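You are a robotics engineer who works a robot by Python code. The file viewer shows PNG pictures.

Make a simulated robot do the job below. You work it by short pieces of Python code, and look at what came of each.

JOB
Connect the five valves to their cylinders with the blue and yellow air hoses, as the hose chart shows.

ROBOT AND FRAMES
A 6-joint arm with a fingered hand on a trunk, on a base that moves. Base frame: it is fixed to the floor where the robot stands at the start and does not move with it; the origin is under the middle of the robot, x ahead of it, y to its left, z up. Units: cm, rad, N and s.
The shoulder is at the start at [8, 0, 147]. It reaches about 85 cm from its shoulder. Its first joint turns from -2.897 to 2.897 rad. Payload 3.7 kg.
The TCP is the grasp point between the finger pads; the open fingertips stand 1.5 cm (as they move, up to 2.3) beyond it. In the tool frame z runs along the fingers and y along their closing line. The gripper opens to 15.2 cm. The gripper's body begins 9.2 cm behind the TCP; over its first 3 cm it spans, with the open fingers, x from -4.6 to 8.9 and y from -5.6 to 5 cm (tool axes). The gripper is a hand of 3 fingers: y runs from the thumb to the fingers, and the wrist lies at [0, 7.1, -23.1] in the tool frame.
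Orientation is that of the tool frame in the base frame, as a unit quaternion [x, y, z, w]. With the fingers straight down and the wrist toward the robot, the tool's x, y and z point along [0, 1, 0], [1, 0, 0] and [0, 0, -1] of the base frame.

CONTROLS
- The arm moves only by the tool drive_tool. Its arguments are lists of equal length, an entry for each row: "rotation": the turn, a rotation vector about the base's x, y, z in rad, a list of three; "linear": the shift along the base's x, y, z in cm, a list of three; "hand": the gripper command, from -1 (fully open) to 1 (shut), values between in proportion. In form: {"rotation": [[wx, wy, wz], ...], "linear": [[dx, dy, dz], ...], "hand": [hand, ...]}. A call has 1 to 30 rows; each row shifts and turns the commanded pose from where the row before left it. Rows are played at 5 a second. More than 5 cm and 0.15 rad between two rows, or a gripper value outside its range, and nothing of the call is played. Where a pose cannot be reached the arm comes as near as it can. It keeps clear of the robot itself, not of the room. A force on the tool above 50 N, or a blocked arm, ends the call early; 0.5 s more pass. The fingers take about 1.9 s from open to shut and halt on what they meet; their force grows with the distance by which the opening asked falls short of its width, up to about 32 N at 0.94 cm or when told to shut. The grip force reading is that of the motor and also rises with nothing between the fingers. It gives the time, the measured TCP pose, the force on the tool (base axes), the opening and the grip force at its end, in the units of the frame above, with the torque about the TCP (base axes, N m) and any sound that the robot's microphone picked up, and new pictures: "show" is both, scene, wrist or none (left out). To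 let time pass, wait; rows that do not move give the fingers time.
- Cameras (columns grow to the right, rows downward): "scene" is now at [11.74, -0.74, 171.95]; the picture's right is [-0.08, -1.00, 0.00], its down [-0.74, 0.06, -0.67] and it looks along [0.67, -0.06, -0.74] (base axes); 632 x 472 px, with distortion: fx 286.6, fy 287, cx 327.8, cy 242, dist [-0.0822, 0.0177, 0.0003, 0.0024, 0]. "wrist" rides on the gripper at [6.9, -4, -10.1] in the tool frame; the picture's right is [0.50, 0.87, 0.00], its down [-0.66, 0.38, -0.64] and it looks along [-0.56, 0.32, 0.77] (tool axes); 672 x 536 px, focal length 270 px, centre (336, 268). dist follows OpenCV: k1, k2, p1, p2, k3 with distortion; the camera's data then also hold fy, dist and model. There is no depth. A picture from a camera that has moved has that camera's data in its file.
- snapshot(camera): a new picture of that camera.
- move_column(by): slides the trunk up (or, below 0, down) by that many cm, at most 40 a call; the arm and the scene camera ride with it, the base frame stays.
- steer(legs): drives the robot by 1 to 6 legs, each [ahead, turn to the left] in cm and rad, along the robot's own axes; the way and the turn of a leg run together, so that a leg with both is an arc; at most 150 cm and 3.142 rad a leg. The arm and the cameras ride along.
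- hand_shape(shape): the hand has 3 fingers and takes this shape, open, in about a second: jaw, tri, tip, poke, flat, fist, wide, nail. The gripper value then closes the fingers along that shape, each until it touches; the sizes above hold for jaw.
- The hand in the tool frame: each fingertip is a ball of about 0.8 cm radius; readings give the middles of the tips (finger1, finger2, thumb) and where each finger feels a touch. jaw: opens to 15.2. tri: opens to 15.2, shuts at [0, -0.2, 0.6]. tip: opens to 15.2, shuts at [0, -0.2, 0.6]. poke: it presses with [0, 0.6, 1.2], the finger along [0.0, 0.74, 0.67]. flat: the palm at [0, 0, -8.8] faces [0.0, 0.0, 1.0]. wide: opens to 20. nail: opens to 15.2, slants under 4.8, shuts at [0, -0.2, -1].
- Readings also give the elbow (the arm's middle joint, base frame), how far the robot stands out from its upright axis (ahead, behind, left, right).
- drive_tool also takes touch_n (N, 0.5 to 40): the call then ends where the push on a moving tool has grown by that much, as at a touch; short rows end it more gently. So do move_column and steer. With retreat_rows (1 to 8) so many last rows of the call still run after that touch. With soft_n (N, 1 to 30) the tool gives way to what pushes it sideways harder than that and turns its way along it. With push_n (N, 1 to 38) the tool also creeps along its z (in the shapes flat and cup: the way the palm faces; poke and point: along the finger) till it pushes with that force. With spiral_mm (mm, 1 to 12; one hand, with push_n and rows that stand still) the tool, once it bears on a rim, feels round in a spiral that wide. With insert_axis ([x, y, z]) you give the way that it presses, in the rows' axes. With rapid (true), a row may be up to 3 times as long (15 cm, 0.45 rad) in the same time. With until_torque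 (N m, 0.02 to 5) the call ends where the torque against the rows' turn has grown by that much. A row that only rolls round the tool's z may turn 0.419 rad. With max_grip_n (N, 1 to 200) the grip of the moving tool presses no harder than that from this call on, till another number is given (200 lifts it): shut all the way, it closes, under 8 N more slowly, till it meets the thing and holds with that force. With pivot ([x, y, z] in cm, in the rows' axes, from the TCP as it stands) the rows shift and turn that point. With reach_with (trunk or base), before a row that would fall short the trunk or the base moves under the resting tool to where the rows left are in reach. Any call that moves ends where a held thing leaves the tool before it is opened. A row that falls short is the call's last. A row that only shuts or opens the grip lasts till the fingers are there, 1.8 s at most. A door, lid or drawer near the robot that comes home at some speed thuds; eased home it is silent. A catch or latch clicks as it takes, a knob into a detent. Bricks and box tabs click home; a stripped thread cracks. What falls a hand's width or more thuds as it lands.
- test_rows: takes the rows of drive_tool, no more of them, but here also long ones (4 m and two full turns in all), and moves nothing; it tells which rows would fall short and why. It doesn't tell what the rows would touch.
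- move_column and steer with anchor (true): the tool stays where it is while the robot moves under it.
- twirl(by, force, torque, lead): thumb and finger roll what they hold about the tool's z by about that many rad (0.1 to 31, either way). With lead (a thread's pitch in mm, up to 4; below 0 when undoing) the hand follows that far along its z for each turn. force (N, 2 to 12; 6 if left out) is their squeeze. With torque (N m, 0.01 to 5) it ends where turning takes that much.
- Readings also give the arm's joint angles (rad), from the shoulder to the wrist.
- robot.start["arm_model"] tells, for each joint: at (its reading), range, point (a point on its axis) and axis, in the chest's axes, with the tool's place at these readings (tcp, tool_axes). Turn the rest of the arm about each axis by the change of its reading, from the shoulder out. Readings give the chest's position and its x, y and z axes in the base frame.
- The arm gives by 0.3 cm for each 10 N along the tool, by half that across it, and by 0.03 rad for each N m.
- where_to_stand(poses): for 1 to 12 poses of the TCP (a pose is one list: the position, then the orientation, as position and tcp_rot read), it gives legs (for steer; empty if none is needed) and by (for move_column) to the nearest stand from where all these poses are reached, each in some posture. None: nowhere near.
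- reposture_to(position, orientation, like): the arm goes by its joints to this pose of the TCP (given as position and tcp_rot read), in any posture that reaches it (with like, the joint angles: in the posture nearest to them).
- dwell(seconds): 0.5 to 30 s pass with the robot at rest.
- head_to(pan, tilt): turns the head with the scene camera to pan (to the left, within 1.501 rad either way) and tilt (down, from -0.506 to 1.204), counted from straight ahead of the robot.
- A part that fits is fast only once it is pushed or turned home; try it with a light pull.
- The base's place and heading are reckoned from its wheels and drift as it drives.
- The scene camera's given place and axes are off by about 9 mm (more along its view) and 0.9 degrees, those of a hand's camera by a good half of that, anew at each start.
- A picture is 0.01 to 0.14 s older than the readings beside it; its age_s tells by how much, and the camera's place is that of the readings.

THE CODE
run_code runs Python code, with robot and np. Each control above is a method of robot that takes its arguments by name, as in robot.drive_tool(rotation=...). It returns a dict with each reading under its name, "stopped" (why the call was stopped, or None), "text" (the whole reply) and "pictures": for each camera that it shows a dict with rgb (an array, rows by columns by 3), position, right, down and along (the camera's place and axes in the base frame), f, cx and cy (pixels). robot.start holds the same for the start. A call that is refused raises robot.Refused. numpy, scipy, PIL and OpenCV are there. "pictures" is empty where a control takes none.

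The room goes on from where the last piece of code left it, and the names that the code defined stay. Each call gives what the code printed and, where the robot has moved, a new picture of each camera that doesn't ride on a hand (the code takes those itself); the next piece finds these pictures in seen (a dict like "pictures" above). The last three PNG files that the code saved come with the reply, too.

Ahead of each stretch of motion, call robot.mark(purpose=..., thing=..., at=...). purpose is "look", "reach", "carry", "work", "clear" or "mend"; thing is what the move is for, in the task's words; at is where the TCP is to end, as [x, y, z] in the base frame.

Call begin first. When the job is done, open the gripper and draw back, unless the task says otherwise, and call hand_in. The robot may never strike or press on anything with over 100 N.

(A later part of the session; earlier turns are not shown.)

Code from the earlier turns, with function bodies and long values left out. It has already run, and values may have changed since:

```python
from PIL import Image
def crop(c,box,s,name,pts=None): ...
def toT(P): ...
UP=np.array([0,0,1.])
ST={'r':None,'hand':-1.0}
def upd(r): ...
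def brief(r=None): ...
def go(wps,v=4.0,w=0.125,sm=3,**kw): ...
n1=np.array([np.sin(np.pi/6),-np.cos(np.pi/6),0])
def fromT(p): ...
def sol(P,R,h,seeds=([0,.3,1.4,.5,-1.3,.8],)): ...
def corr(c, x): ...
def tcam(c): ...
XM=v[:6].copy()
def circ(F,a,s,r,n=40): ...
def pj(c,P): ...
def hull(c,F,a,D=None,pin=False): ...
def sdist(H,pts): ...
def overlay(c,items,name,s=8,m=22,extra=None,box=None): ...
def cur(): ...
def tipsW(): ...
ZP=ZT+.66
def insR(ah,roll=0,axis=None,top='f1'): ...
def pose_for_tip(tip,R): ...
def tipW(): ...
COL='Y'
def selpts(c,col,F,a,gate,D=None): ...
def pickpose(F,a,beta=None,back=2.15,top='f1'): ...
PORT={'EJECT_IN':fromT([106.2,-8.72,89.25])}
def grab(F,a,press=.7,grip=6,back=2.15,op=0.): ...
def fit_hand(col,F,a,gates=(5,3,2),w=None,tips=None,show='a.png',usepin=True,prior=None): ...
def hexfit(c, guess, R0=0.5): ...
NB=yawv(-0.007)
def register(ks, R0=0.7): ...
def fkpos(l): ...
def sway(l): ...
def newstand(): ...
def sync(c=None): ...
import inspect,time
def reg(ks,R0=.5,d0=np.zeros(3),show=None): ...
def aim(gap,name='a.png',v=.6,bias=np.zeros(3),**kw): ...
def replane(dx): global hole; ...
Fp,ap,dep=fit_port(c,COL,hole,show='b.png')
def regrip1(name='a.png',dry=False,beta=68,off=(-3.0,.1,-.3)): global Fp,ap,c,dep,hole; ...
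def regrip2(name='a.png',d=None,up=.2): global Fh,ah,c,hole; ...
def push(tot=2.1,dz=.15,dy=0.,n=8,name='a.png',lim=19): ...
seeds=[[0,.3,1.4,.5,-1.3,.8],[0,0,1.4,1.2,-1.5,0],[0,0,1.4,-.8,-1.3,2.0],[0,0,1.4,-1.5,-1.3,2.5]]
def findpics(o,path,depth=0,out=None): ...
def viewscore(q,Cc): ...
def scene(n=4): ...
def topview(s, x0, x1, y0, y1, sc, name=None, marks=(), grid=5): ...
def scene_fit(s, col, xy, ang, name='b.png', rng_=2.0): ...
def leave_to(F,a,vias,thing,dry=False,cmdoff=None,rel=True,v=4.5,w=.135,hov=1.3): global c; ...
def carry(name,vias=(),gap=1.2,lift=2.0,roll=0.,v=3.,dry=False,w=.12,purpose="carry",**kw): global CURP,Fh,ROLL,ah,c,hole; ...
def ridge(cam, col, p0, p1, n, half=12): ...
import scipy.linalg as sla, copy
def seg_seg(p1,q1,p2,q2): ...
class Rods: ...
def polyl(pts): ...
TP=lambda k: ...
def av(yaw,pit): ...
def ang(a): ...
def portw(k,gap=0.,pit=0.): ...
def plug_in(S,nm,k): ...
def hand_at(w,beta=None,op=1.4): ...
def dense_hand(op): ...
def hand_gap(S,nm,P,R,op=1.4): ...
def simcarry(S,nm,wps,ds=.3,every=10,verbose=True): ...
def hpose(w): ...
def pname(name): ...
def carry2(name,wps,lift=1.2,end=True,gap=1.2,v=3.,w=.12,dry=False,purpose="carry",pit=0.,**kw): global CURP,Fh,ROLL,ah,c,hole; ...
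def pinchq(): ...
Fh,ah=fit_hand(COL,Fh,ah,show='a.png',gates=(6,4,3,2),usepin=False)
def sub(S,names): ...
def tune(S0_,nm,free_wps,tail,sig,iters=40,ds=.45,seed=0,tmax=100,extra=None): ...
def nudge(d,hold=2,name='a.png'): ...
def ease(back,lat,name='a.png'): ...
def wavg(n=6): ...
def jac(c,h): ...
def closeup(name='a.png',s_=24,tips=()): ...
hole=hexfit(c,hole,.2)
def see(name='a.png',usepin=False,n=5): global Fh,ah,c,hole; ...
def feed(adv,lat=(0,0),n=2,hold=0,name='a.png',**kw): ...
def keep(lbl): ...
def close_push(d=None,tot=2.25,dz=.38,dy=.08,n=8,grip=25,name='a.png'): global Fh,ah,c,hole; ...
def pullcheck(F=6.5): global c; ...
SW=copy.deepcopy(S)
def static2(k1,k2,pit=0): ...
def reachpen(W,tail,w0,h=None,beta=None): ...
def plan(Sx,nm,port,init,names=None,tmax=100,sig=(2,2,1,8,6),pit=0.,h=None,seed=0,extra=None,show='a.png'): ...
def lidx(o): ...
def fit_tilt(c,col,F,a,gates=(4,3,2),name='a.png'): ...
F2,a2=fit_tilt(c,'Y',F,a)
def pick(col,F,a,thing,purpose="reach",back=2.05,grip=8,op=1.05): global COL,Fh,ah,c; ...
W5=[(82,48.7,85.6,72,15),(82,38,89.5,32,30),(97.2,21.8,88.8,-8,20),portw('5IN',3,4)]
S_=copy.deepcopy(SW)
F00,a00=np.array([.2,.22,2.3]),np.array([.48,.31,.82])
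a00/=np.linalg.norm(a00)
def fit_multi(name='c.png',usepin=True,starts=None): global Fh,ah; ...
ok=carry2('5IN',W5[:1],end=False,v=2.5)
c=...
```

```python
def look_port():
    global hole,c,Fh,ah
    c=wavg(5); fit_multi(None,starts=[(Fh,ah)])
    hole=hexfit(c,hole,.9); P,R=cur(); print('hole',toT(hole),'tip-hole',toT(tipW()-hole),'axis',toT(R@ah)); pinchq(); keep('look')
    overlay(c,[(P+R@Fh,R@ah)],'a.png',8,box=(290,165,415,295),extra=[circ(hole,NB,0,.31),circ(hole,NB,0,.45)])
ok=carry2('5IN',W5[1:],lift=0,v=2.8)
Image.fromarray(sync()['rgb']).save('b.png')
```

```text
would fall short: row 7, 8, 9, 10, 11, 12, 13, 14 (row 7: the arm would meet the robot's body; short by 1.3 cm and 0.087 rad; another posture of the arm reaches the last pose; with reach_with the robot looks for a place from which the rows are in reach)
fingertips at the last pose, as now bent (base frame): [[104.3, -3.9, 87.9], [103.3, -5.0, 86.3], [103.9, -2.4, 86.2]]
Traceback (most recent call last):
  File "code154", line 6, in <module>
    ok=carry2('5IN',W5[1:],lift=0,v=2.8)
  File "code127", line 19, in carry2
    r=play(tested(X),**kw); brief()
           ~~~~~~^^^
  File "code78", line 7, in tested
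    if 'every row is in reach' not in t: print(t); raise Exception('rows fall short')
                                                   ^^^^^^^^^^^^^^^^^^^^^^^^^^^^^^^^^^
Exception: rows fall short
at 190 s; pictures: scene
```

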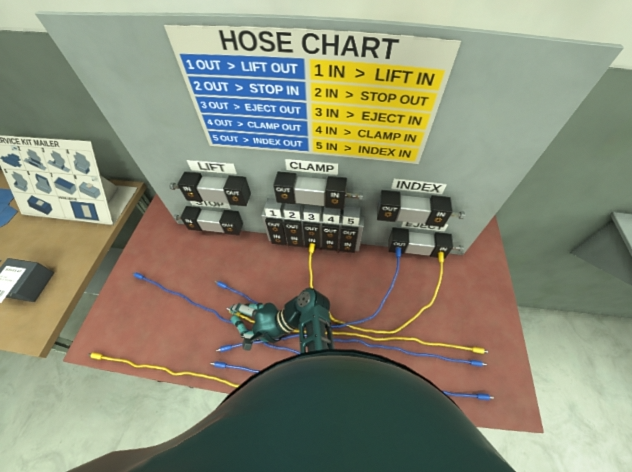

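```python
W5b=[(85,38,89.3,33,24),(97.2,21.8,88.8,-8,19),portw('5IN',3,4)]
S_=copy.deepcopy(SW); o=simcarry(S_,'Y2L',[(78.6,55.3,83.8,97,2),W5[0]]+W5b+[portw('5IN',0)],every=12); print(S_.pose('Y2R'))
carry2('5IN',W5b,lift=0,v=2.8,dry=True)
ok=carry2('5IN',W5b,lift=0,v=2.8)
Image.fromarray(sync()['rgb']).save('b.png')
```

```text
x    y    z  yaw pit | axial left up  Mnose Myaw gap_mm
[[  79   55   83   95   -1    1   -2  -19   67   -8   -1]
 [  80   53   84   88    7   46    2  -23   78   18   11]
 [  81   50   85   77   13   47    8  -25   60   18   19]
 [  83   47   86   65   17   54   18  -27   73   -7   26]
 [  83   43   87   53   19   67   33  -28  106  -50   34]
 [  84   40   89   41   22   70   45  -26  126  -98   45]
 [  86   37   89   31   24   67   53  -22  116 -162   51]
 [  88   34   89   23   23   61   53  -21   93 -216   51]
 [  90   31   89   16   22   50   50  -20   79 -231   44]
 [  92   28   89    9   21   39   45  -20   69 -220   38]
 [  94   26   89    2   20   27   39  -21   65 -185   36]
 [  96   23   89   -6   19   17   32  -21   67 -139   32]
 [  99   21   87   -4   11   17   29  -21   78 -156   32]
 [ 101   20   86    0    2    7   22  -21   93 -128   44]
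 [ 103   20   86    0    0    1   16  -23  114  -71   50]]
(array([ 82.36, -28.5 ,  82.56]), array([ 0.18, -0.98,  0.03]))
[[ -0.23  -0.01   1.4    0.95  -1.69  -0.44   0.    81.63  48.17  86.52  18.14   2.56]
 [ -0.18  -0.09   1.48   0.98  -1.63  -0.43   0.    82.07  46.49  87.12  20.31   3.06]
 [ -0.07  -0.22   1.59   1.05  -1.51  -0.44   0.    82.96  43.13  88.32  21.11   4.01]
 [  0.02  -0.33   1.66   1.13  -1.37  -0.46   0.    83.84  39.78  89.52  20.42   4.88]
 [  0.09  -0.38   1.69   1.19  -1.24  -0.46   0.    85.66  36.08  90.2   18.71   5.37]
 [  0.15  -0.38   1.7    1.19  -1.12  -0.37   0.    88.8   31.89  90.15  15.74   5.38]
 [  0.16  -0.35   1.7    1.16  -0.98  -0.24   0.    92.06  27.66  90.04  12.52   5.36]
 [  0.16  -0.3    1.68   1.08  -0.84  -0.06   0.    95.3   23.53  89.83   9.23   5.31]
 [  0.23  -0.18   1.64   0.94  -0.99   0.12   0.    98.14  20.85  88.38   6.25   4.47]
 [  0.27  -0.04   1.57   0.84  -1.21   0.24   0.   100.55  19.9   87.13   3.69   3.44]
 [  0.26   0.01   1.55   0.81  -1.26   0.3    0.   101.68  19.8   87.25   2.52   3.54]
 [  0.26   0.01   1.55   0.81  -1.26   0.3    0.   101.68  19.8   87.25   2.52   3.54]]
would fall short: row 9, 10, 11 (row 9: the arm would meet the robot's body; short by 1.1 cm and 0.035 rad; another posture of the arm reaches the last pose; with reach_with the robot looks for a place from which the rows are in reach)
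fingertips at the last pose, as now bent (base frame): [[104.4, -3.9, 87.9], [103.4, -5.0, 86.2], [103.9, -2.4, 86.2]]
Traceback (most recent call last):
  File "code155", line 4, in <module>
    ok=carry2('5IN',W5b,lift=0,v=2.8)
  File "code127", line 19, in carry2
    r=play(tested(X),**kw); brief()
           ~~~~~~^^^
  File "code78", line 7, in tested
    if 'every row is in reach' not in t: print(t); raise Exception('rows fall short')
                                                   ^^^^^^^^^^^^^^^^^^^^^^^^^^^^^^^^^^
Exception: rows fall short
at 190 s; pictures: scene
```

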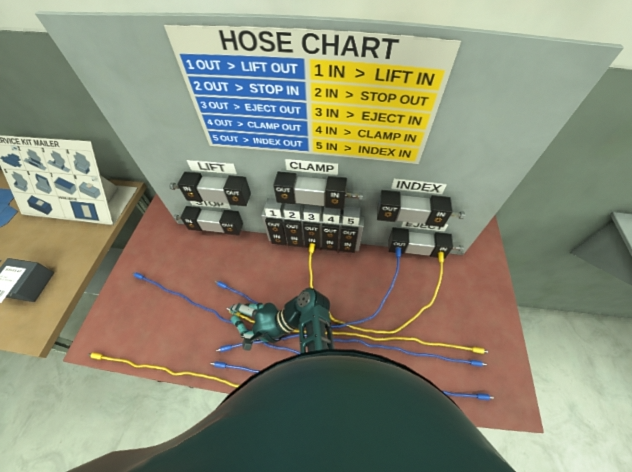

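```python
src=inspect.getsource(reachpen).replace("+2*max(.35-q[2],0)","+2*max(.35-q[2],0)+6*max(-.31-q[1],0)"); exec(src)
W5b=[(87.5,38.5,89,36,21),(97.2,21.8,88.8,-7,17),portw('5IN',3,4)]
S_=copy.deepcopy(SW); o=simcarry(S_,'Y2L',[(78.6,55.3,83.8,97,2),W5[0]]+W5b+[portw('5IN',0)],every=12); print(S_.pose('Y2R')); S5=S_
ok=carry2('5IN',W5b,lift=0,v=2.8)
Image.fromarray(sync()['rgb']).save('b.png')
```

```text
x    y    z  yaw pit | axial left up  Mnose Myaw gap_mm
[[  79   55   83   95   -1    1   -2  -19   67   -8   -1]
 [  80   53   84   88    7   46    2  -23   78   18   11]
 [  81   50   85   77   13   47    8  -25   60   18   19]
 [  83   47   86   65   16   53   17  -27   73  -15   27]
 [  85   44   87   55   18   61   27  -27  100  -65   37]
 [  86   41   88   44   20   61   35  -26  114 -108   49]
 [  88   38   89   34   21   61   42  -24  117 -167   52]
 [  90   35   89   26   20   59   46  -22  106 -228   51]
 [  92   32   89   18   19   53   46  -21   96 -254   38]
 [  93   28   89   10   19   43   43  -21   85 -250   34]
 [  95   25   89    2   18   31   40  -21   81 -224   36]
 [  97   22   89   -6   17   22   35  -21   80 -186   34]
 [  99   21   87   -3    9   21   31  -21   87 -200   34]
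 [ 102   20   86    0    2    8   22  -22  104 -132   46]
 [ 103   20   86    0    0    4   18  -23  117  -96   50]]
(array([ 82.27, -27.75,  82.56]), array([ 0.17, -0.98,  0.03]))
t 194.3 stop None P [103.7, -3.68, 86.99] F [-0.5, 0.2, -0.6] w 1.53 ff 3.3 q [0.248, 0.012, 0.0, 1.545, 0.806, -1.25, 0.314] chest z 140.06
   fingertips [[0.76, 0.64, 0.31], [-1.3, 0.67, 0.51], [-0.01, -1.49, 0.54]]
   touch [None, [-0.96, 0.02, 0.61], [-0.42, -0.94, 0.66]]
   joints allow a turn about the tool's z of [1.92, -3.84]
inhand F [0.16 0.16 2.49] a [0.45 0.3  0.84] beta 57.5 lat -2.2 d [1.82 1.28 1.28] back [1.42 2.16 2.21] n 58 23 rms 0.27
hole [106.42  19.54  85.99] tip-hole [-1.11  0.43 -0.02] axis [ 1.   -0.01  0.01]
d23 2.52 offset(touch) -0.11 offset(fit) -0.22 top 0.99 False
at 194 s; pictures: scene, a.png, b.png
```

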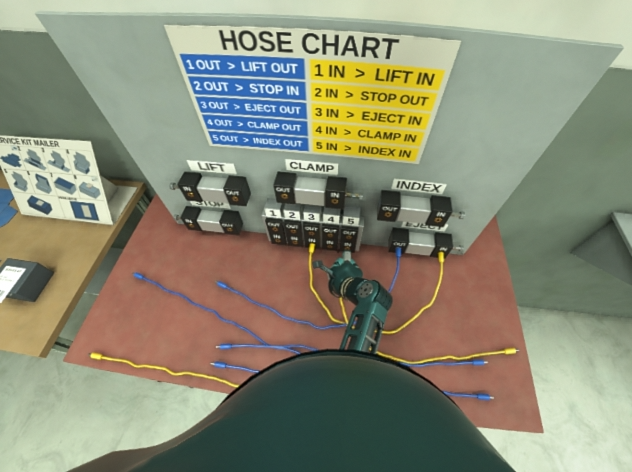

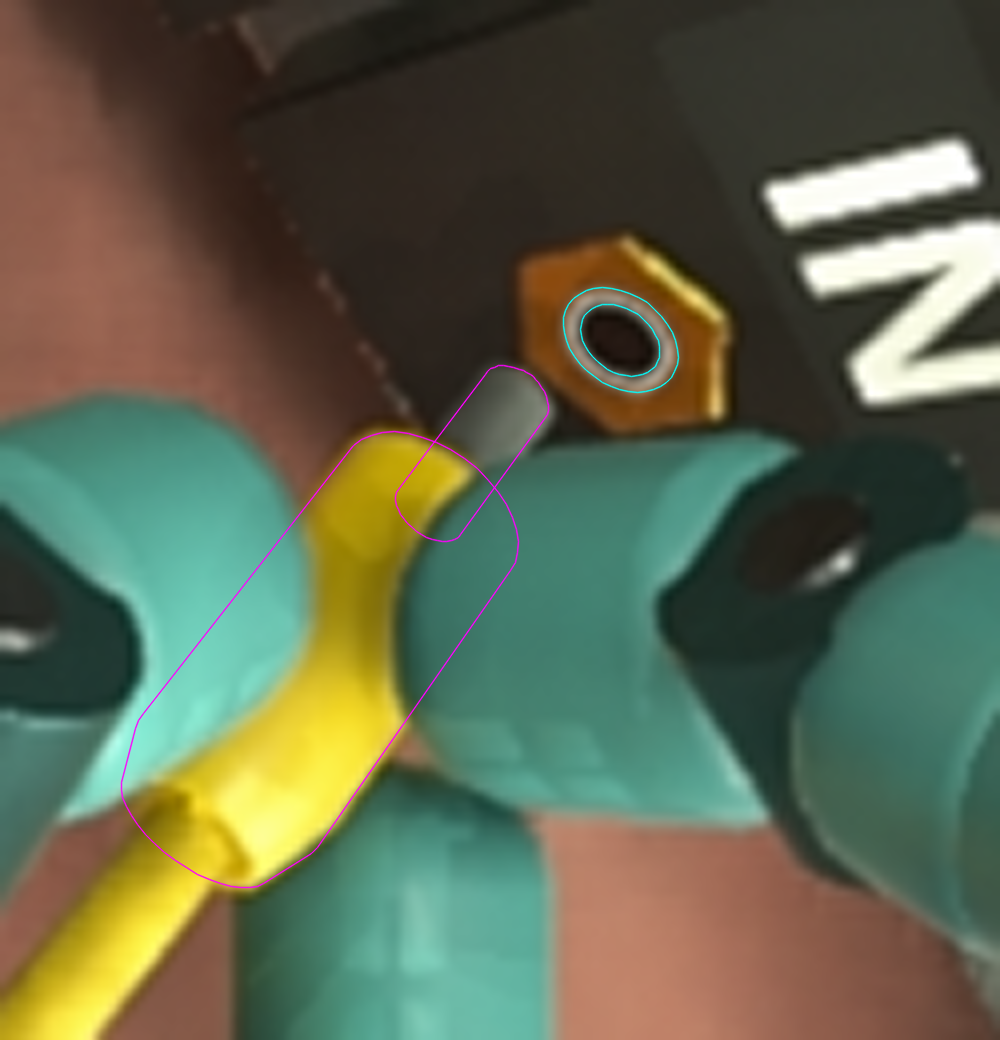

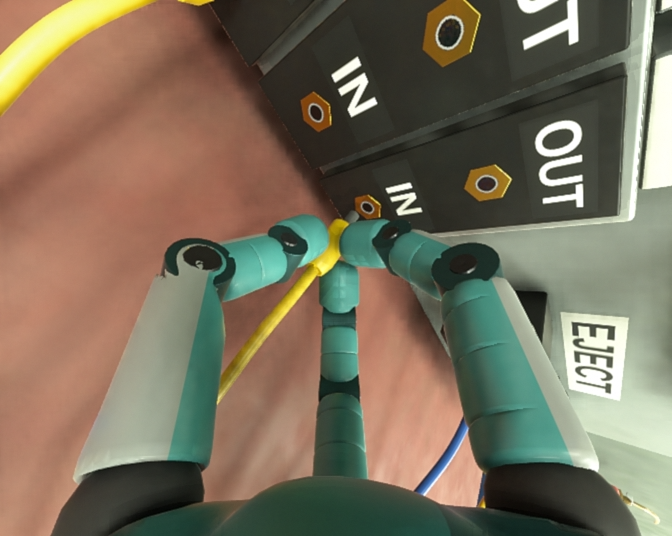

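```python
d=reg(['4IN','4OUT','5OUT','5IN'],d0=hole-PORT['5IN'],R0=.4)
def rayv():
    cam=corr(tcam(ST['w']),XM); t=Fh+1.3*ah; v=cur()[1]@(t-cam['position']); return v/(v@NB)
def aimray(g=.22,name='a.png',v=.6,pit=0.,creep=0.):
    Ri=insR(ah,0.,fromT(av(-.4,pit))); cam=corr(tcam(ST['w']),XM); v_=Ri@(Fh+1.3*ah-cam['position']); v_/=v_@NB
    r=go([(pose_for_tip(hole-g*v_-creep*UP,Ri),Ri,None)],v=v,sm=1); brief(); see(name,usepin=False); pinchq(); keep('aim')
aimray(.22); print(toT(rayv()))
```

```text
shift [ 0.01 -0.34 -0.05] res [ 0.5  0.3 -0.4 -0.5 -0.2 -0.   0.3  0.5]
t 195.0 stop None P [104.54, -4.24, 87.29] F [-0.2, 0.1, -0.3] w 1.53 ff 3.8 q [0.246, 0.04, 0.0, 1.531, 0.798, -1.265, 0.33] chest z 140.06
   fingertips [[0.76, 0.64, 0.31], [-1.3, 0.67, 0.51], [-0.01, -1.49, 0.54]]
   touch [None, [-0.98, 0.08, 0.64], [-0.41, -1.07, 0.63]]
   joints allow a turn about the tool's z of [1.92, -3.84]
inhand F [0.15 0.16 2.5 ] a [0.44 0.3  0.85] beta 58.0 lat -2.4 d [1.82 1.28 1.28] back [1.44 2.17 2.23] n 59 0 rms 0.2
t 195.0 hole [106.42  19.58  85.95] px [353.85 213.98] tip-hole [-0.23  0.19  0.28] px [ 0.47 -0.83] axis [ 1.   -0.01 -0.  ] F [-0.22  0.05 -0.3 ]
d23 2.52 offset(touch) -0.12 offset(fit) -0.22 top 0.99 False
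[ 1.   -0.6  -0.95]
at 195 s; pictures: scene, a.png
```

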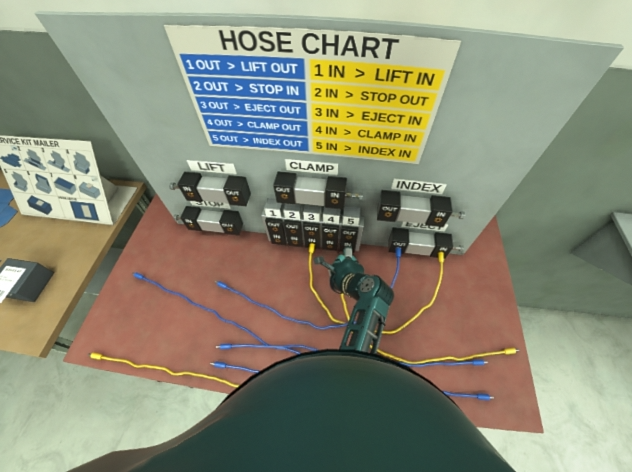

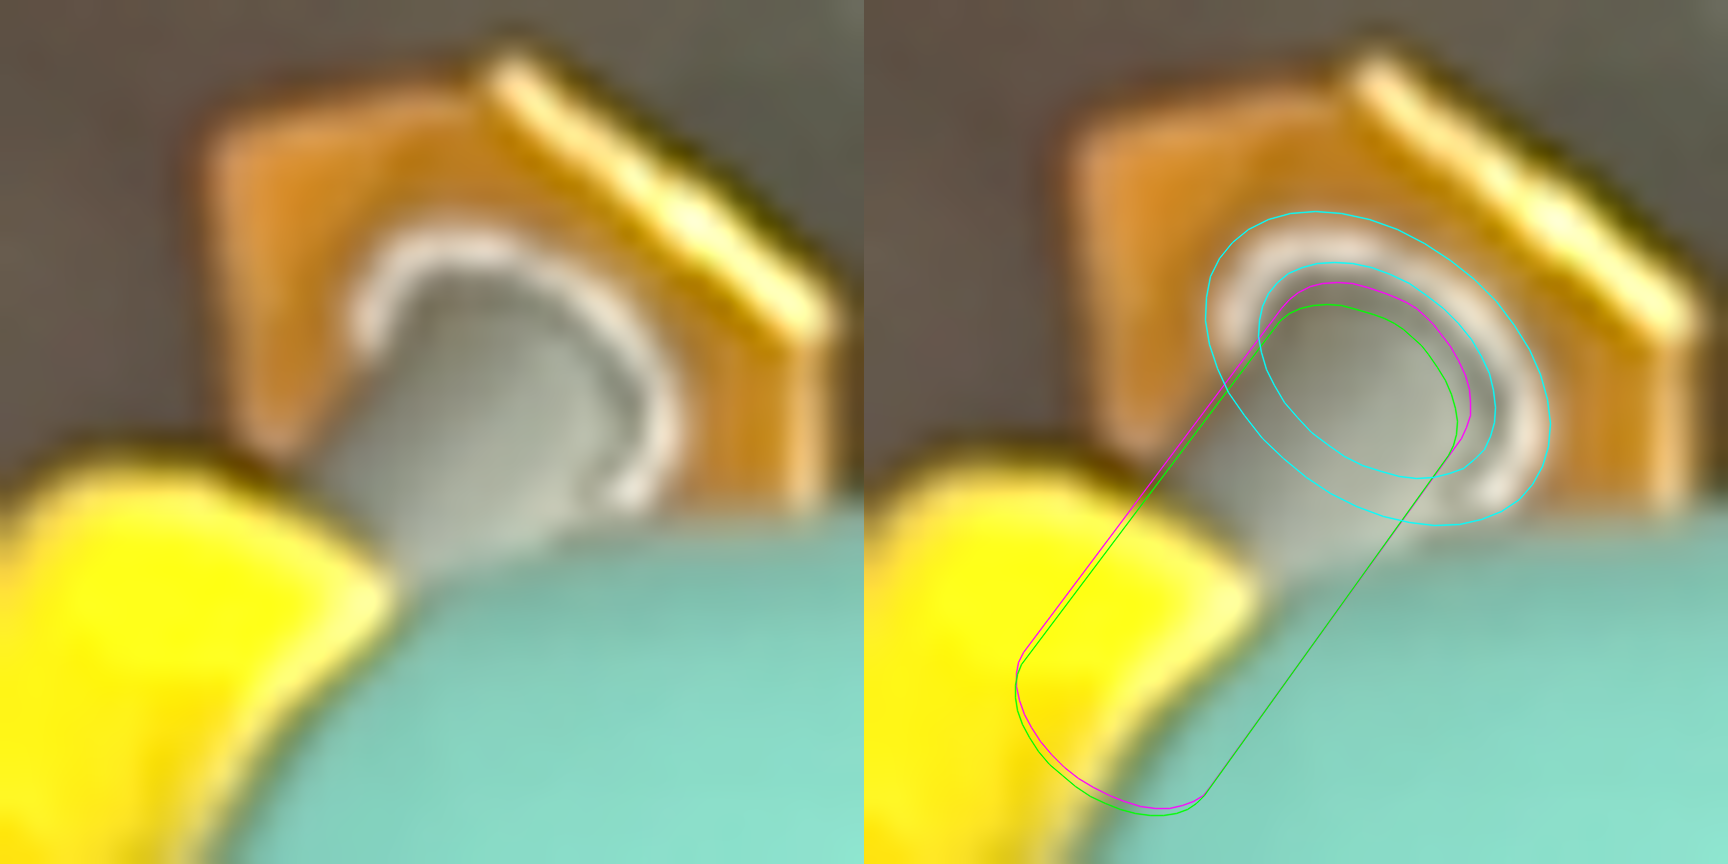

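```python
def diag(adv=.3,name='a.png',extra=(0,0),n=2):
    v_=rayv(); d=tipW()-hole; e=-(d-v_*(d@NB))+fromT([0,extra[0],extra[1]]); print('lateral fix',toT(e))
    lin=[(v_*adv/n+e*(i==0)).tolist() for i in range(n)]
    r=upd(robot.drive_tool(rotation=[[0,0,0]]*n,linear=lin,hand=[ST['hand']]*n)); brief(); see(name); pinchq(); keep('diag')
diag(.3)
```

```text
lateral fix [-0.   -0.05 -0.06]
t 195.9 stop None P [104.58, -4.58, 87.21] F [-0.3, 0.6, -0.6] w 1.53 ff 3.6 q [0.255, 0.049, 0.0, 1.51, 0.803, -1.262, 0.314] chest z 140.06
   fingertips [[0.76, 0.64, 0.31], [-1.3, 0.67, 0.51], [-0.01, -1.49, 0.54]]
   touch [None, [-0.94, 0.08, 0.55], [-0.37, -0.95, 0.61]]
   joints allow a turn about the tool's z of [1.92, -3.84]
inhand F [0.16 0.17 2.5 ] a [0.44 0.3  0.85] beta 57.9 lat -2.6 d [1.82 1.28 1.27] back [1.45 2.17 2.24] n 59 0 rms 0.21
t 195.9 hole [106.42  19.54  86.07] px [354.16 210.76] tip-hole [-0.05 -0.13 -0.01] px [0.56 2.4 ] axis [ 1.   -0.01  0.  ] F [-0.43  0.52 -0.6 ]
d23 2.52 offset(touch) -0.04 offset(fit) -0.21 top 0.99 False
at 196 s; pictures: scene, a.png
```

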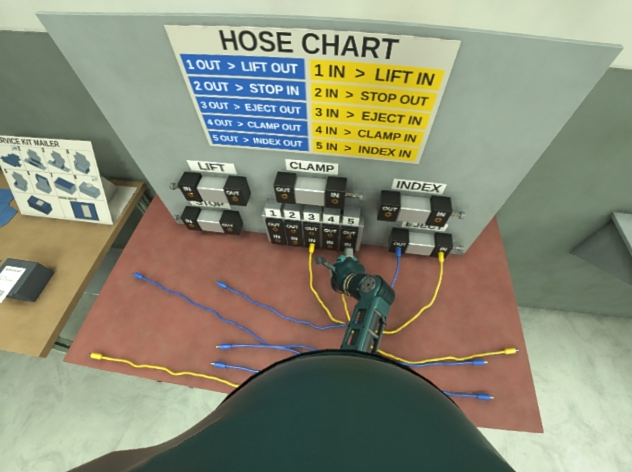

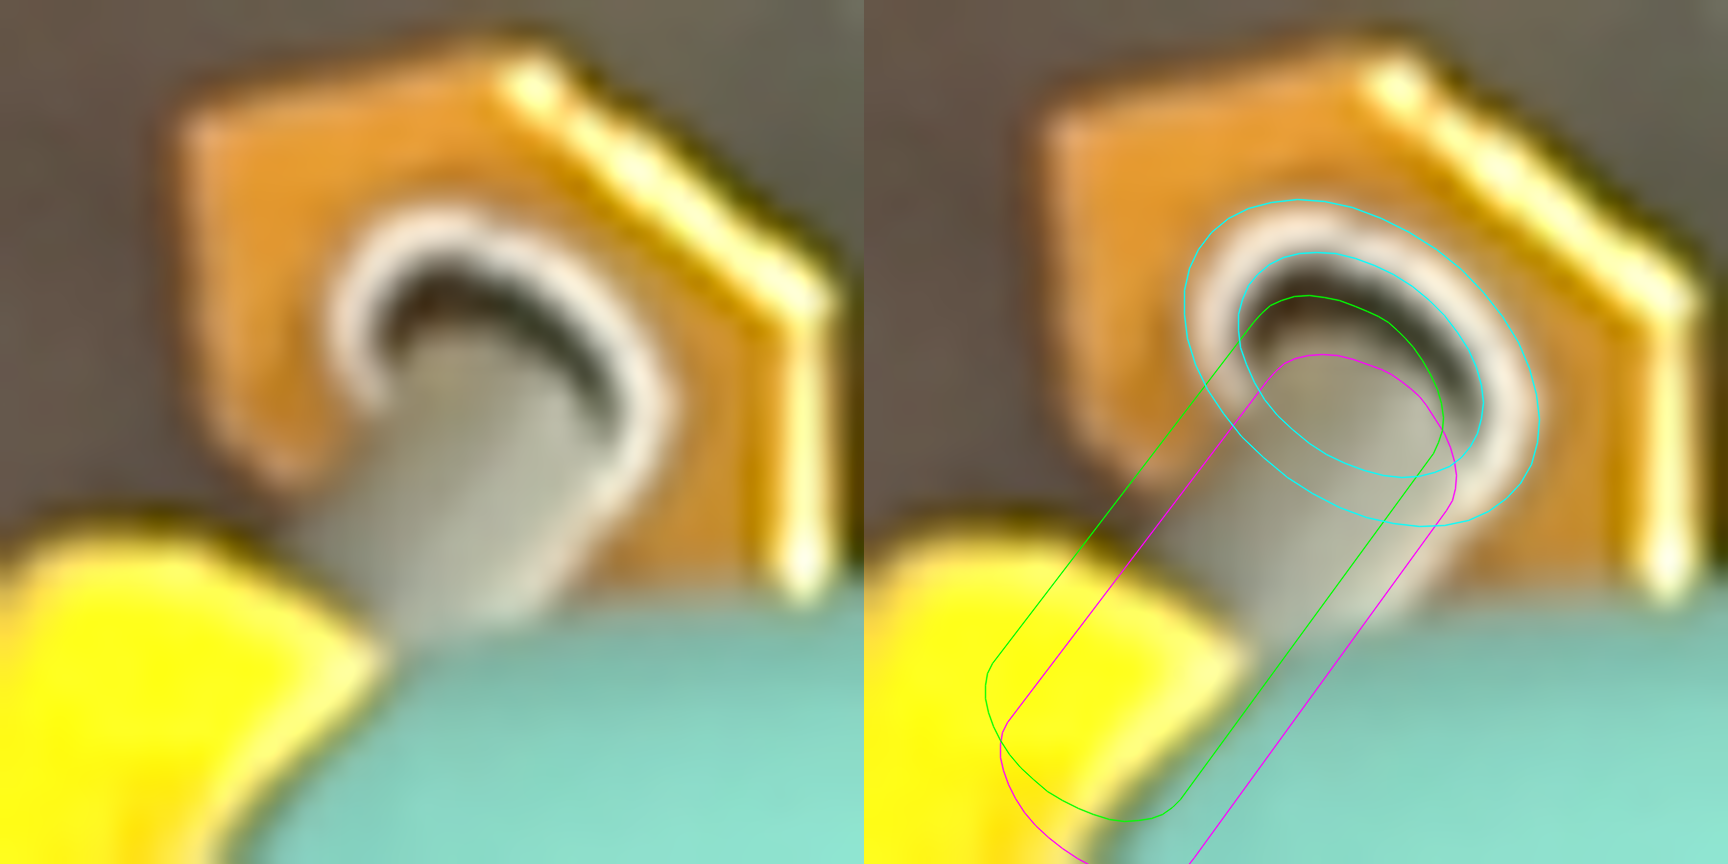

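```python
feed(.25,(.07,-.01),n=2); keep('feed')
```

```text
t 196.7 stop None P [104.91, -4.55, 87.23] F [-1.7, 1.0, -0.4] w 1.53 ff 3.6 q [0.248, 0.056, 0.0, 1.501, 0.801, -1.257, 0.319] chest z 140.06
   fingertips [[0.76, 0.64, 0.31], [-1.3, 0.67, 0.51], [-0.01, -1.49, 0.54]]
   touch [None, [-1.0, 0.07, 0.59], [-0.51, -0.98, 0.6]]
   joints allow a turn about the tool's z of [1.92, -3.84]
inhand F [0.15 0.16 2.48] a [0.44 0.3  0.84] beta 57.6 lat -2.4 d [1.82 1.28 1.27] back [1.42 2.15 2.21] n 56 0 rms 0.23
t 196.7 hole [106.42  19.56  86.05] px [353.48 215.23] tip-hole [ 0.16  0.01 -0.01] px [ 1.08 -2.  ] axis [ 1.   -0.01  0.  ] F [-1.88  0.59 -0.4 ]
d23 2.52 offset(touch) -0.13 offset(fit) -0.21 top 0.99 False
at 197 s; pictures: scene, a.png
```

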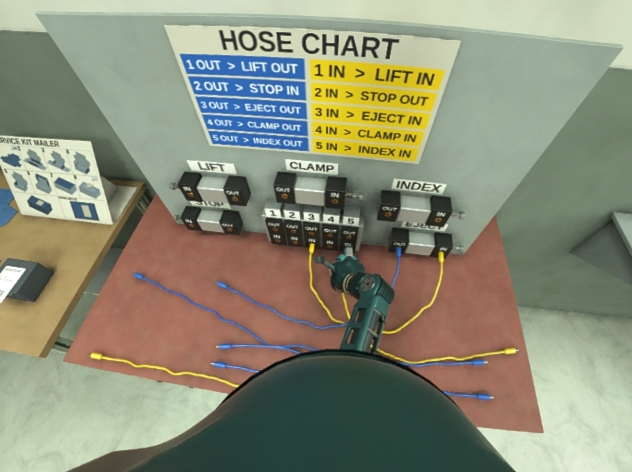

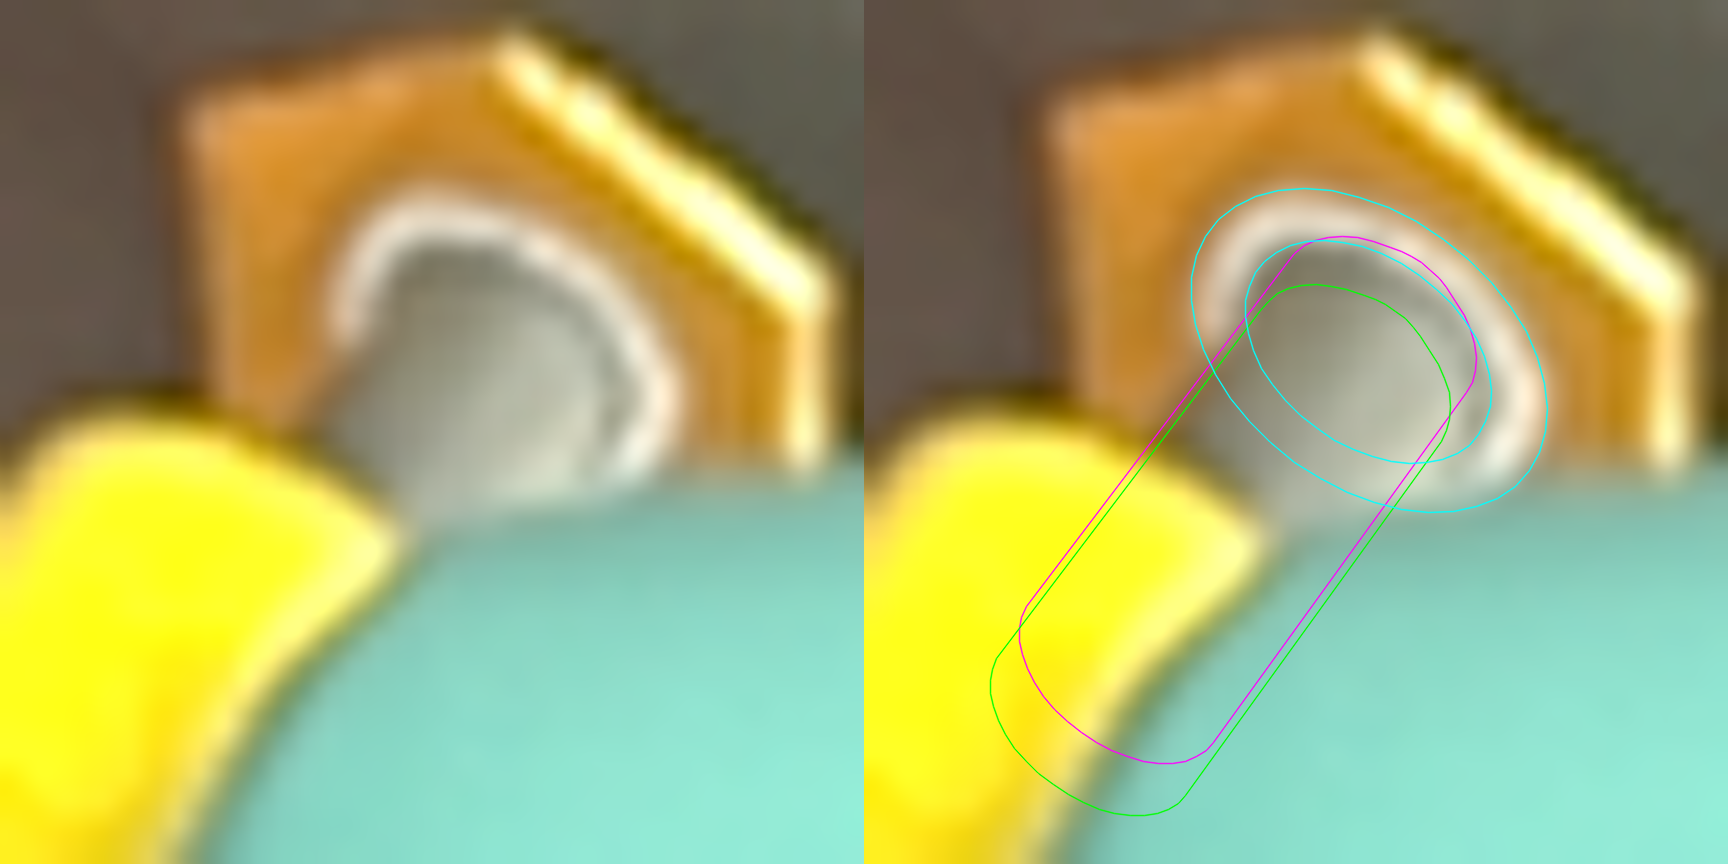

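```python
feed(.22); keep('in')
```

```text
t 197.6 stop None P [105.06, -4.6, 87.22] F [-2.6, 0.9, 0.0] w 1.43 ff 7.3 q [0.25, 0.059, 0.0, 1.497, 0.801, -1.258, 0.319] chest z 140.06
   fingertips [[0.72, 0.4, 0.31], [-1.21, 0.71, 0.54], [-0.01, -1.49, 0.54]]
   touch [None, [-1.06, 0.14, 0.65], [-0.45, -1.1, 0.61]]
   joints allow a turn about the tool's z of [1.92, -3.84]
inhand F [0.16 0.13 2.46] a [0.46 0.3  0.83] beta 56.7 lat -1.7 d [1.7  1.28 1.28] back [1.45 2.06 2.17] n 51 0 rms 0.21
t 197.6 hole [106.42  19.52  86.03] px [352.34 216.02] tip-hole [0.22 0.03 0.04] px [ 2.08 -3.13] axis [1.   0.   0.02] F [-2.74  0.28  0.  ]
d23 2.51 offset(touch) -0.19 offset(fit) -0.28 top 0.82 False
at 198 s; pictures: scene, a.png
```

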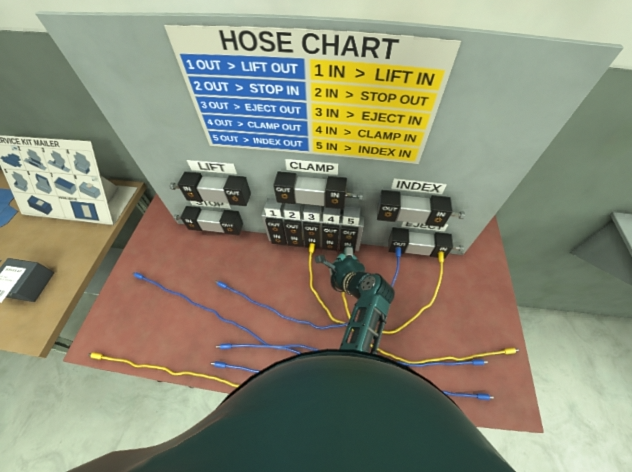

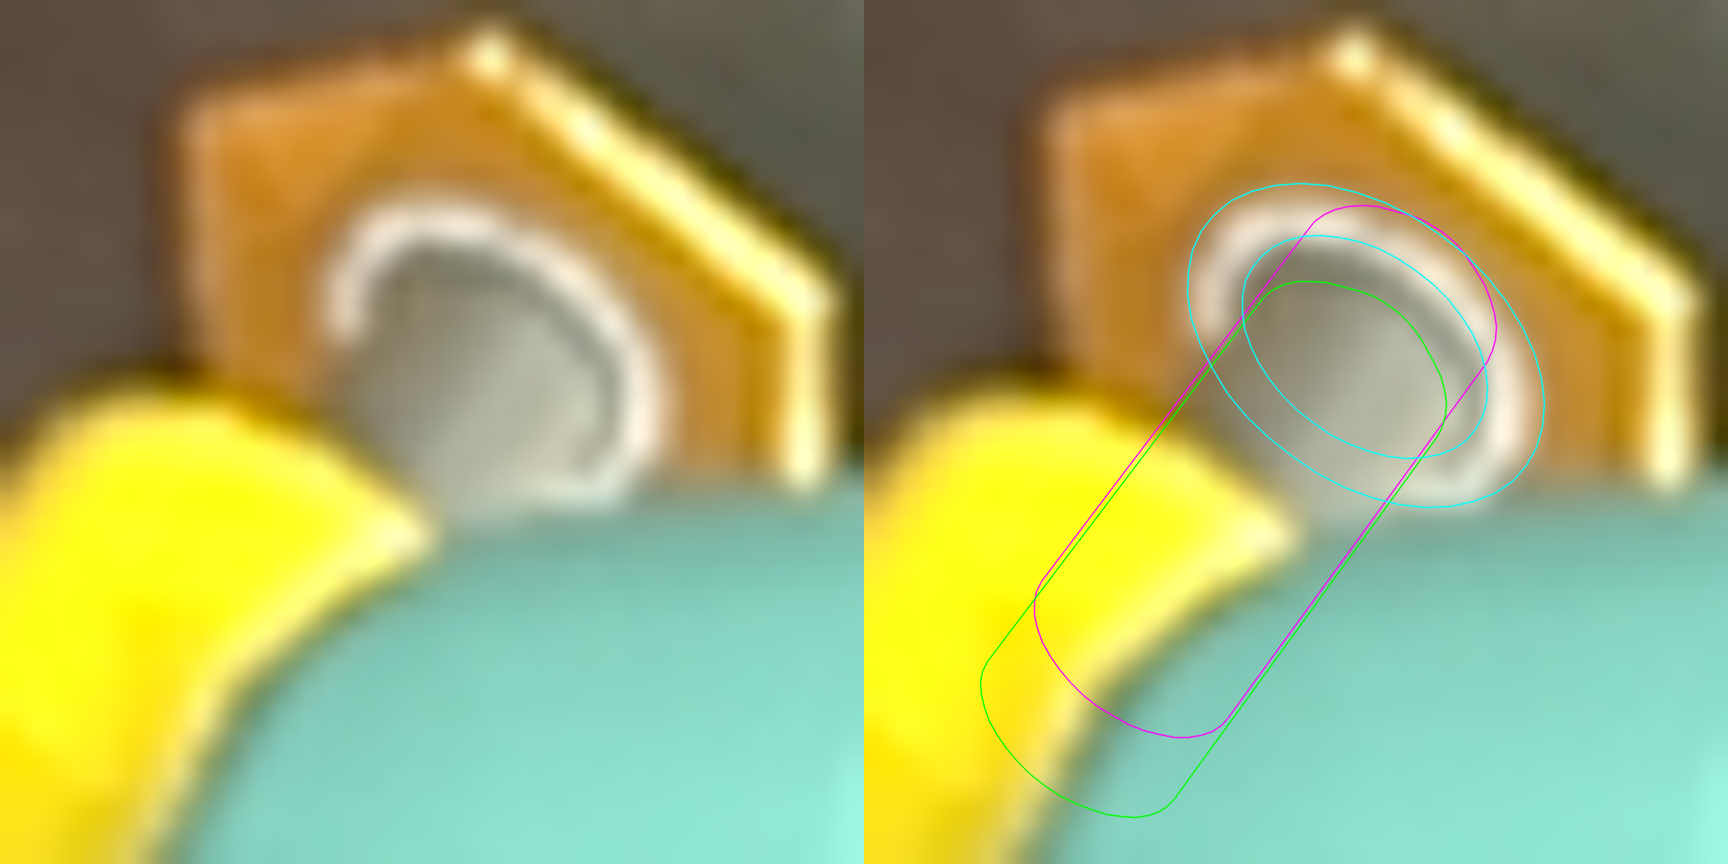

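```python
def seat(off=(-3.1,.1,-.1),**kw):
    regrip1(off=off,name='c.png'); keep('free in port')
    q=selpts(c,COL,Fp,ap,2); good=(np.abs(sdist(hull(c,Fp,ap)[1],q))<1).sum() if len(q) else 0
    G=Fp-1.9*ap; e=G-tipsW().mean(0); print('good',good)
    if good<90 or np.linalg.norm(e)>.9 or abs(ap[2])>.25: print('CHECK'); return False
    d=fromT([0,0,.2])+.5*(e-NB*(e@NB))+NB*np.clip(e@NB,-.2,.1)*.5
    r=close_push(d,**kw)
    if r.get('heard')!='snap': print('NO SNAP'); return False
    r=pullcheck(); return True
seat()
s=scene(); topview(s,58,112,-36,98,11,'b.png')
```

```text
t 199.8 stop None P [104.68, -4.45, 86.11] F [-0.5, -0.8, 0.7] w 3.66 ff 0.1 q [0.23, -0.01, 0.0, 1.414, 0.925, -0.995, 0.087] chest z 140.06
   fingertips [[2.24, 1.34, 0.62], [-2.29, 1.31, 0.57], [0.01, -2.56, 0.61]]
   joints allow a turn about the tool's z of [1.745, -3.84]
hole [106.42  19.52  86.01]
depth 0.25 yaw,pitch [-1.4  2.2] off [0.   0.01] n 155
sleeve pt - tips centre [0.06 0.06 0.07]
good 146
t 203.9 stop None P [105.83, -4.55, 86.51] F [-20.1, 2.0, -0.1] w 1.22 ff 25.2 q [0.215, 0.033, 0.0, 1.382, 0.909, -0.995, 0.12] chest z 140.05
   mean force [-20.25, 1.62, 0.1]
   fingertips [[1.17, 0.73, 0.4], [-1.01, 0.57, 0.54], [-0.02, -1.21, 0.54]]
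   touch [[0.79, 0.39, 0.9], [-0.66, 0.3, 0.38], [-0.06, -0.64, 0.31]]
   joints allow a turn about the tool's z of [1.745, -3.84]
   heard snap
inhand F [0.67 0.34 2.21] a [0.31 0.18 0.93] beta 68.8 lat 0.2 d [1.24 1.22 1.21] back [1.46 2.04 2.05] n 59 0 rms 0.38
tip-hole [1.26 0.18 0.28] axis [ 1.   -0.01 -0.03] F [-20.09  -3.04   0.1 ] HEARD snap
t 205.2 stop None P [105.69, -4.45, 86.5] F [5.0, -2.3, -4.5] w 1.19 ff 25.4 q [0.22, 0.012, 0.0, 1.412, 0.911, -0.998, 0.117] chest z 139.99
   mean force [4.73, -2.14, -4.82]
   fingertips [[1.17, 0.73, 0.4], [-1.01, 0.57, 0.54], [-0.02, -1.21, 0.54]]
   touch [[0.85, 0.38, 0.71], [-0.58, 0.27, 0.41], [0.0, -0.67, 0.46]]
   joints allow a turn about the tool's z of [1.745, -3.84]
pull [ 5.09 -1.01 -4.82] moved [-0.19  0.04  0.06]
at 205 s; pictures: scene, c.png, a.png, b.png
```

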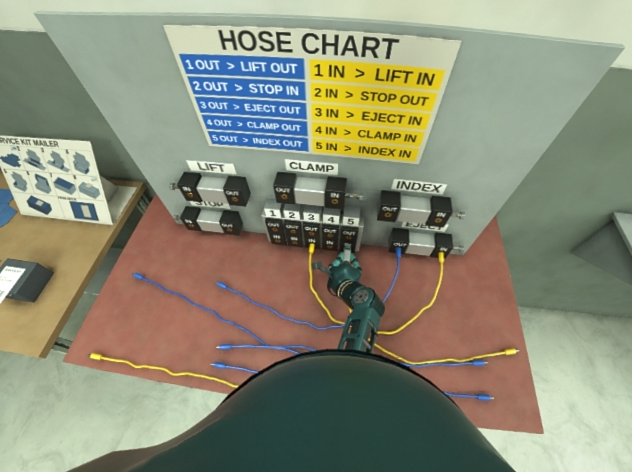

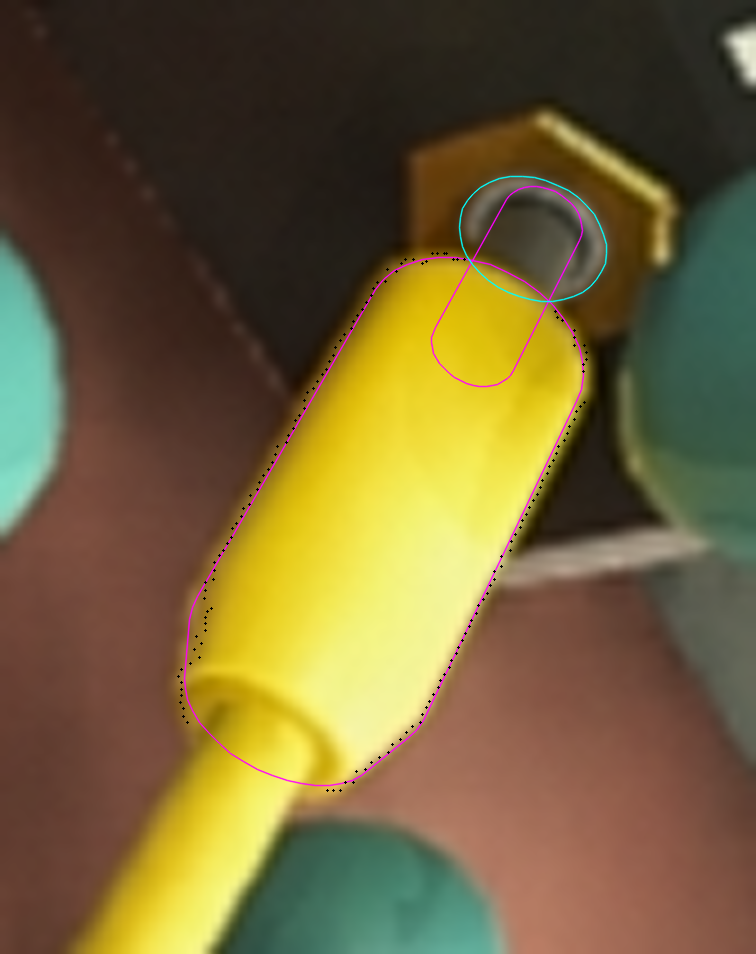

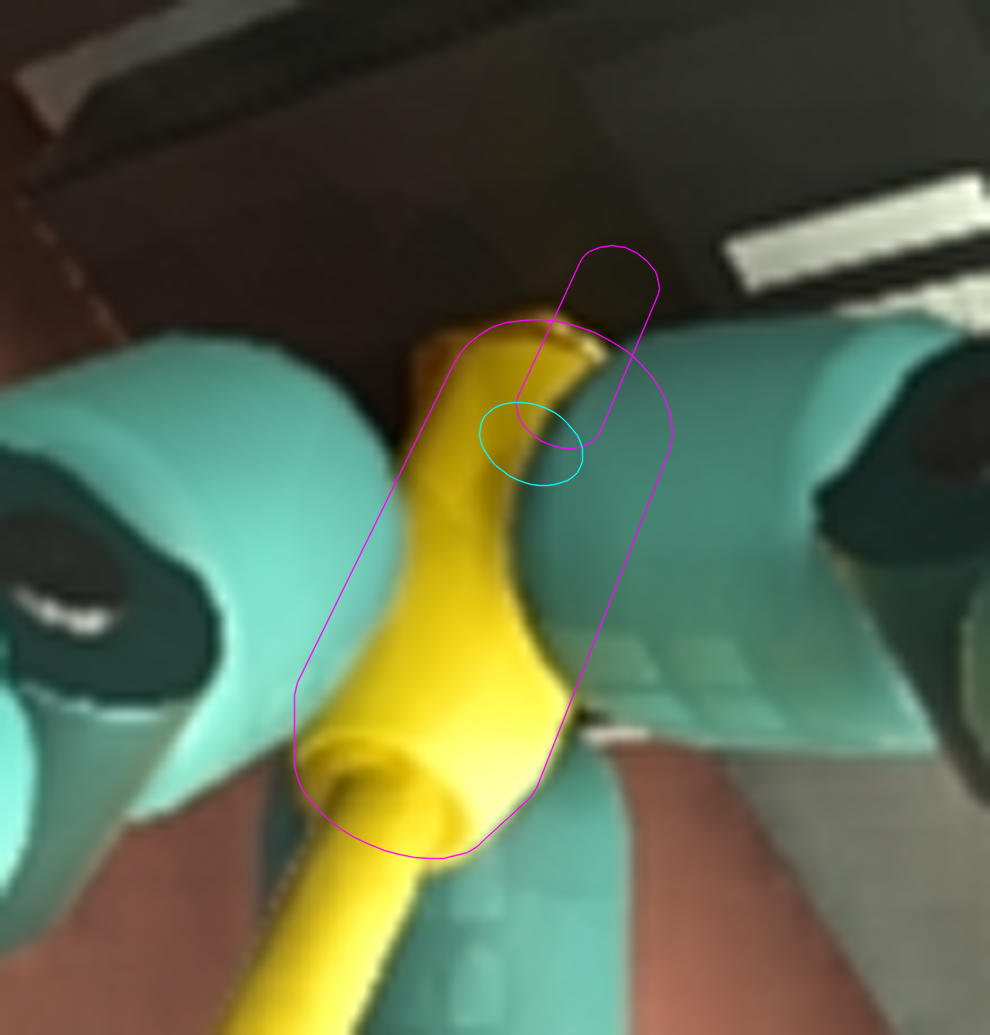

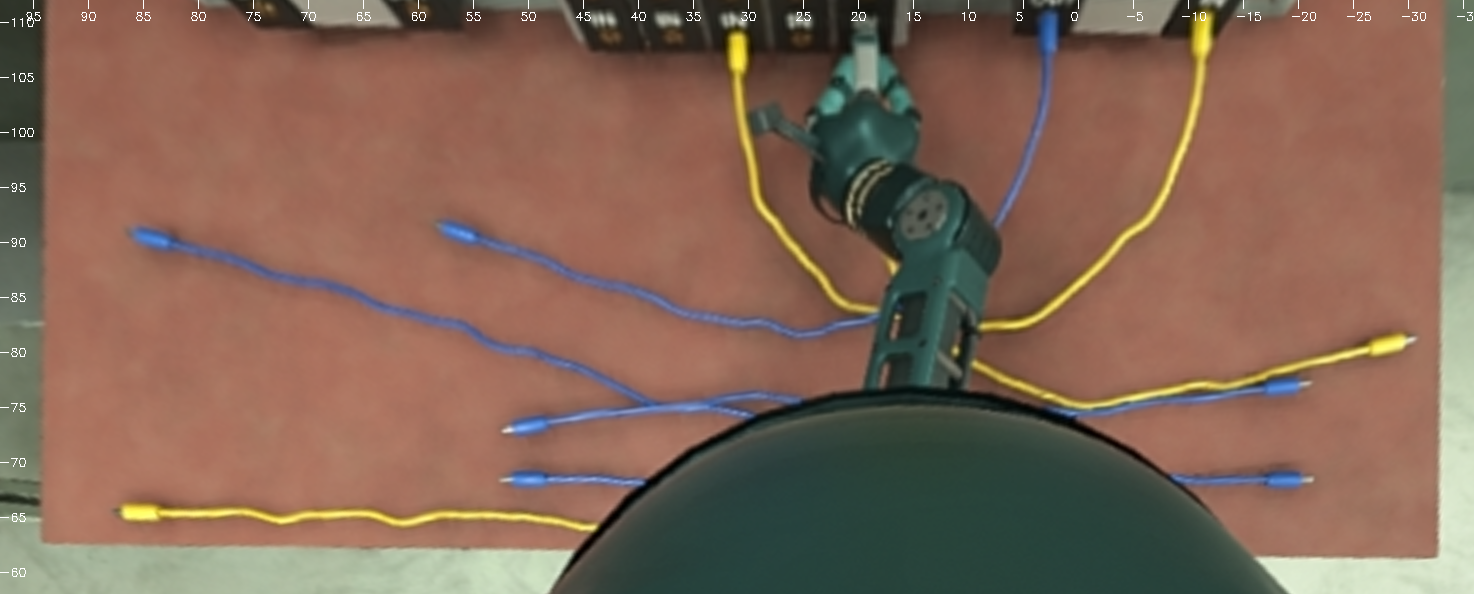

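```python
PORT['5IN']=hole.copy()
for i in (1,2,3,4,5):
    for k,z in (('IN',86.02),('OUT',92.17)):
        y={1:41.9,2:36.35,3:30.8,4:25.15,5:19.53}[i]; PORT[f'{i}{k}']=fromT([106.5+.007*(y-30.78),y,z])
S=copy.deepcopy(S5); plug_in(S,'Y2L','5IN'); SW=copy.deepcopy(S)
def cmp_model(S,name='a.png'): crop(s,(60,190,560,430),3,name,pj(s,np.array([fromT(p_) for p_ in S.x])))
cmp_model(S)
F,a=scene_fit(s,'Y',(81,-29.3),-78)
Pg,Rg=pickpose(F,a)
for h in (136,140,142,144,146,148):
    out=[sol(Pg,Rg,h,seeds)]+[sol(*hand_at(portw('INDEX_IN',g,p_),np.radians(b)),h,seeds) for g,p_,b in ((0,0,56),(0,0,48),(0,7,56),(-1.3,0,68))]
    print(h,[None if q is None else q[[1,2,4]].round(2).tolist() for q in out])
```

```text
scene plug [ 81.09 -29.43] -75.4 cost 0.016
136 [[0.2, 1.41, -1.05], None, None, [0.43, 1.77, -1.96], [0.41, 1.74, -1.88]]
140 [[0.22, 1.22, -0.92], [0.44, 1.68, -1.99], None, [0.38, 1.69, -1.89], [0.37, 1.65, -1.8]]
142 [[0.24, 1.11, -0.84], [0.42, 1.64, -1.95], None, [0.36, 1.64, -1.85], [0.35, 1.6, -1.76]]
144 [[0.27, 0.98, -0.77], [0.4, 1.59, -1.91], [0.48, 1.55, -2.0], [0.34, 1.58, -1.81], [0.34, 1.54, -1.72]]
146 [[0.32, 0.81, -0.69], [0.39, 1.54, -1.86], [0.46, 1.5, -1.96], [0.33, 1.52, -1.76], [0.33, 1.48, -1.68]]
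148 [[0.4, 0.58, -0.6], [0.38, 1.48, -1.81], [0.44, 1.45, -1.91], [0.33, 1.46, -1.72], [0.32, 1.41, -1.64]]
at 205 s; pictures: a.png, b.png
```

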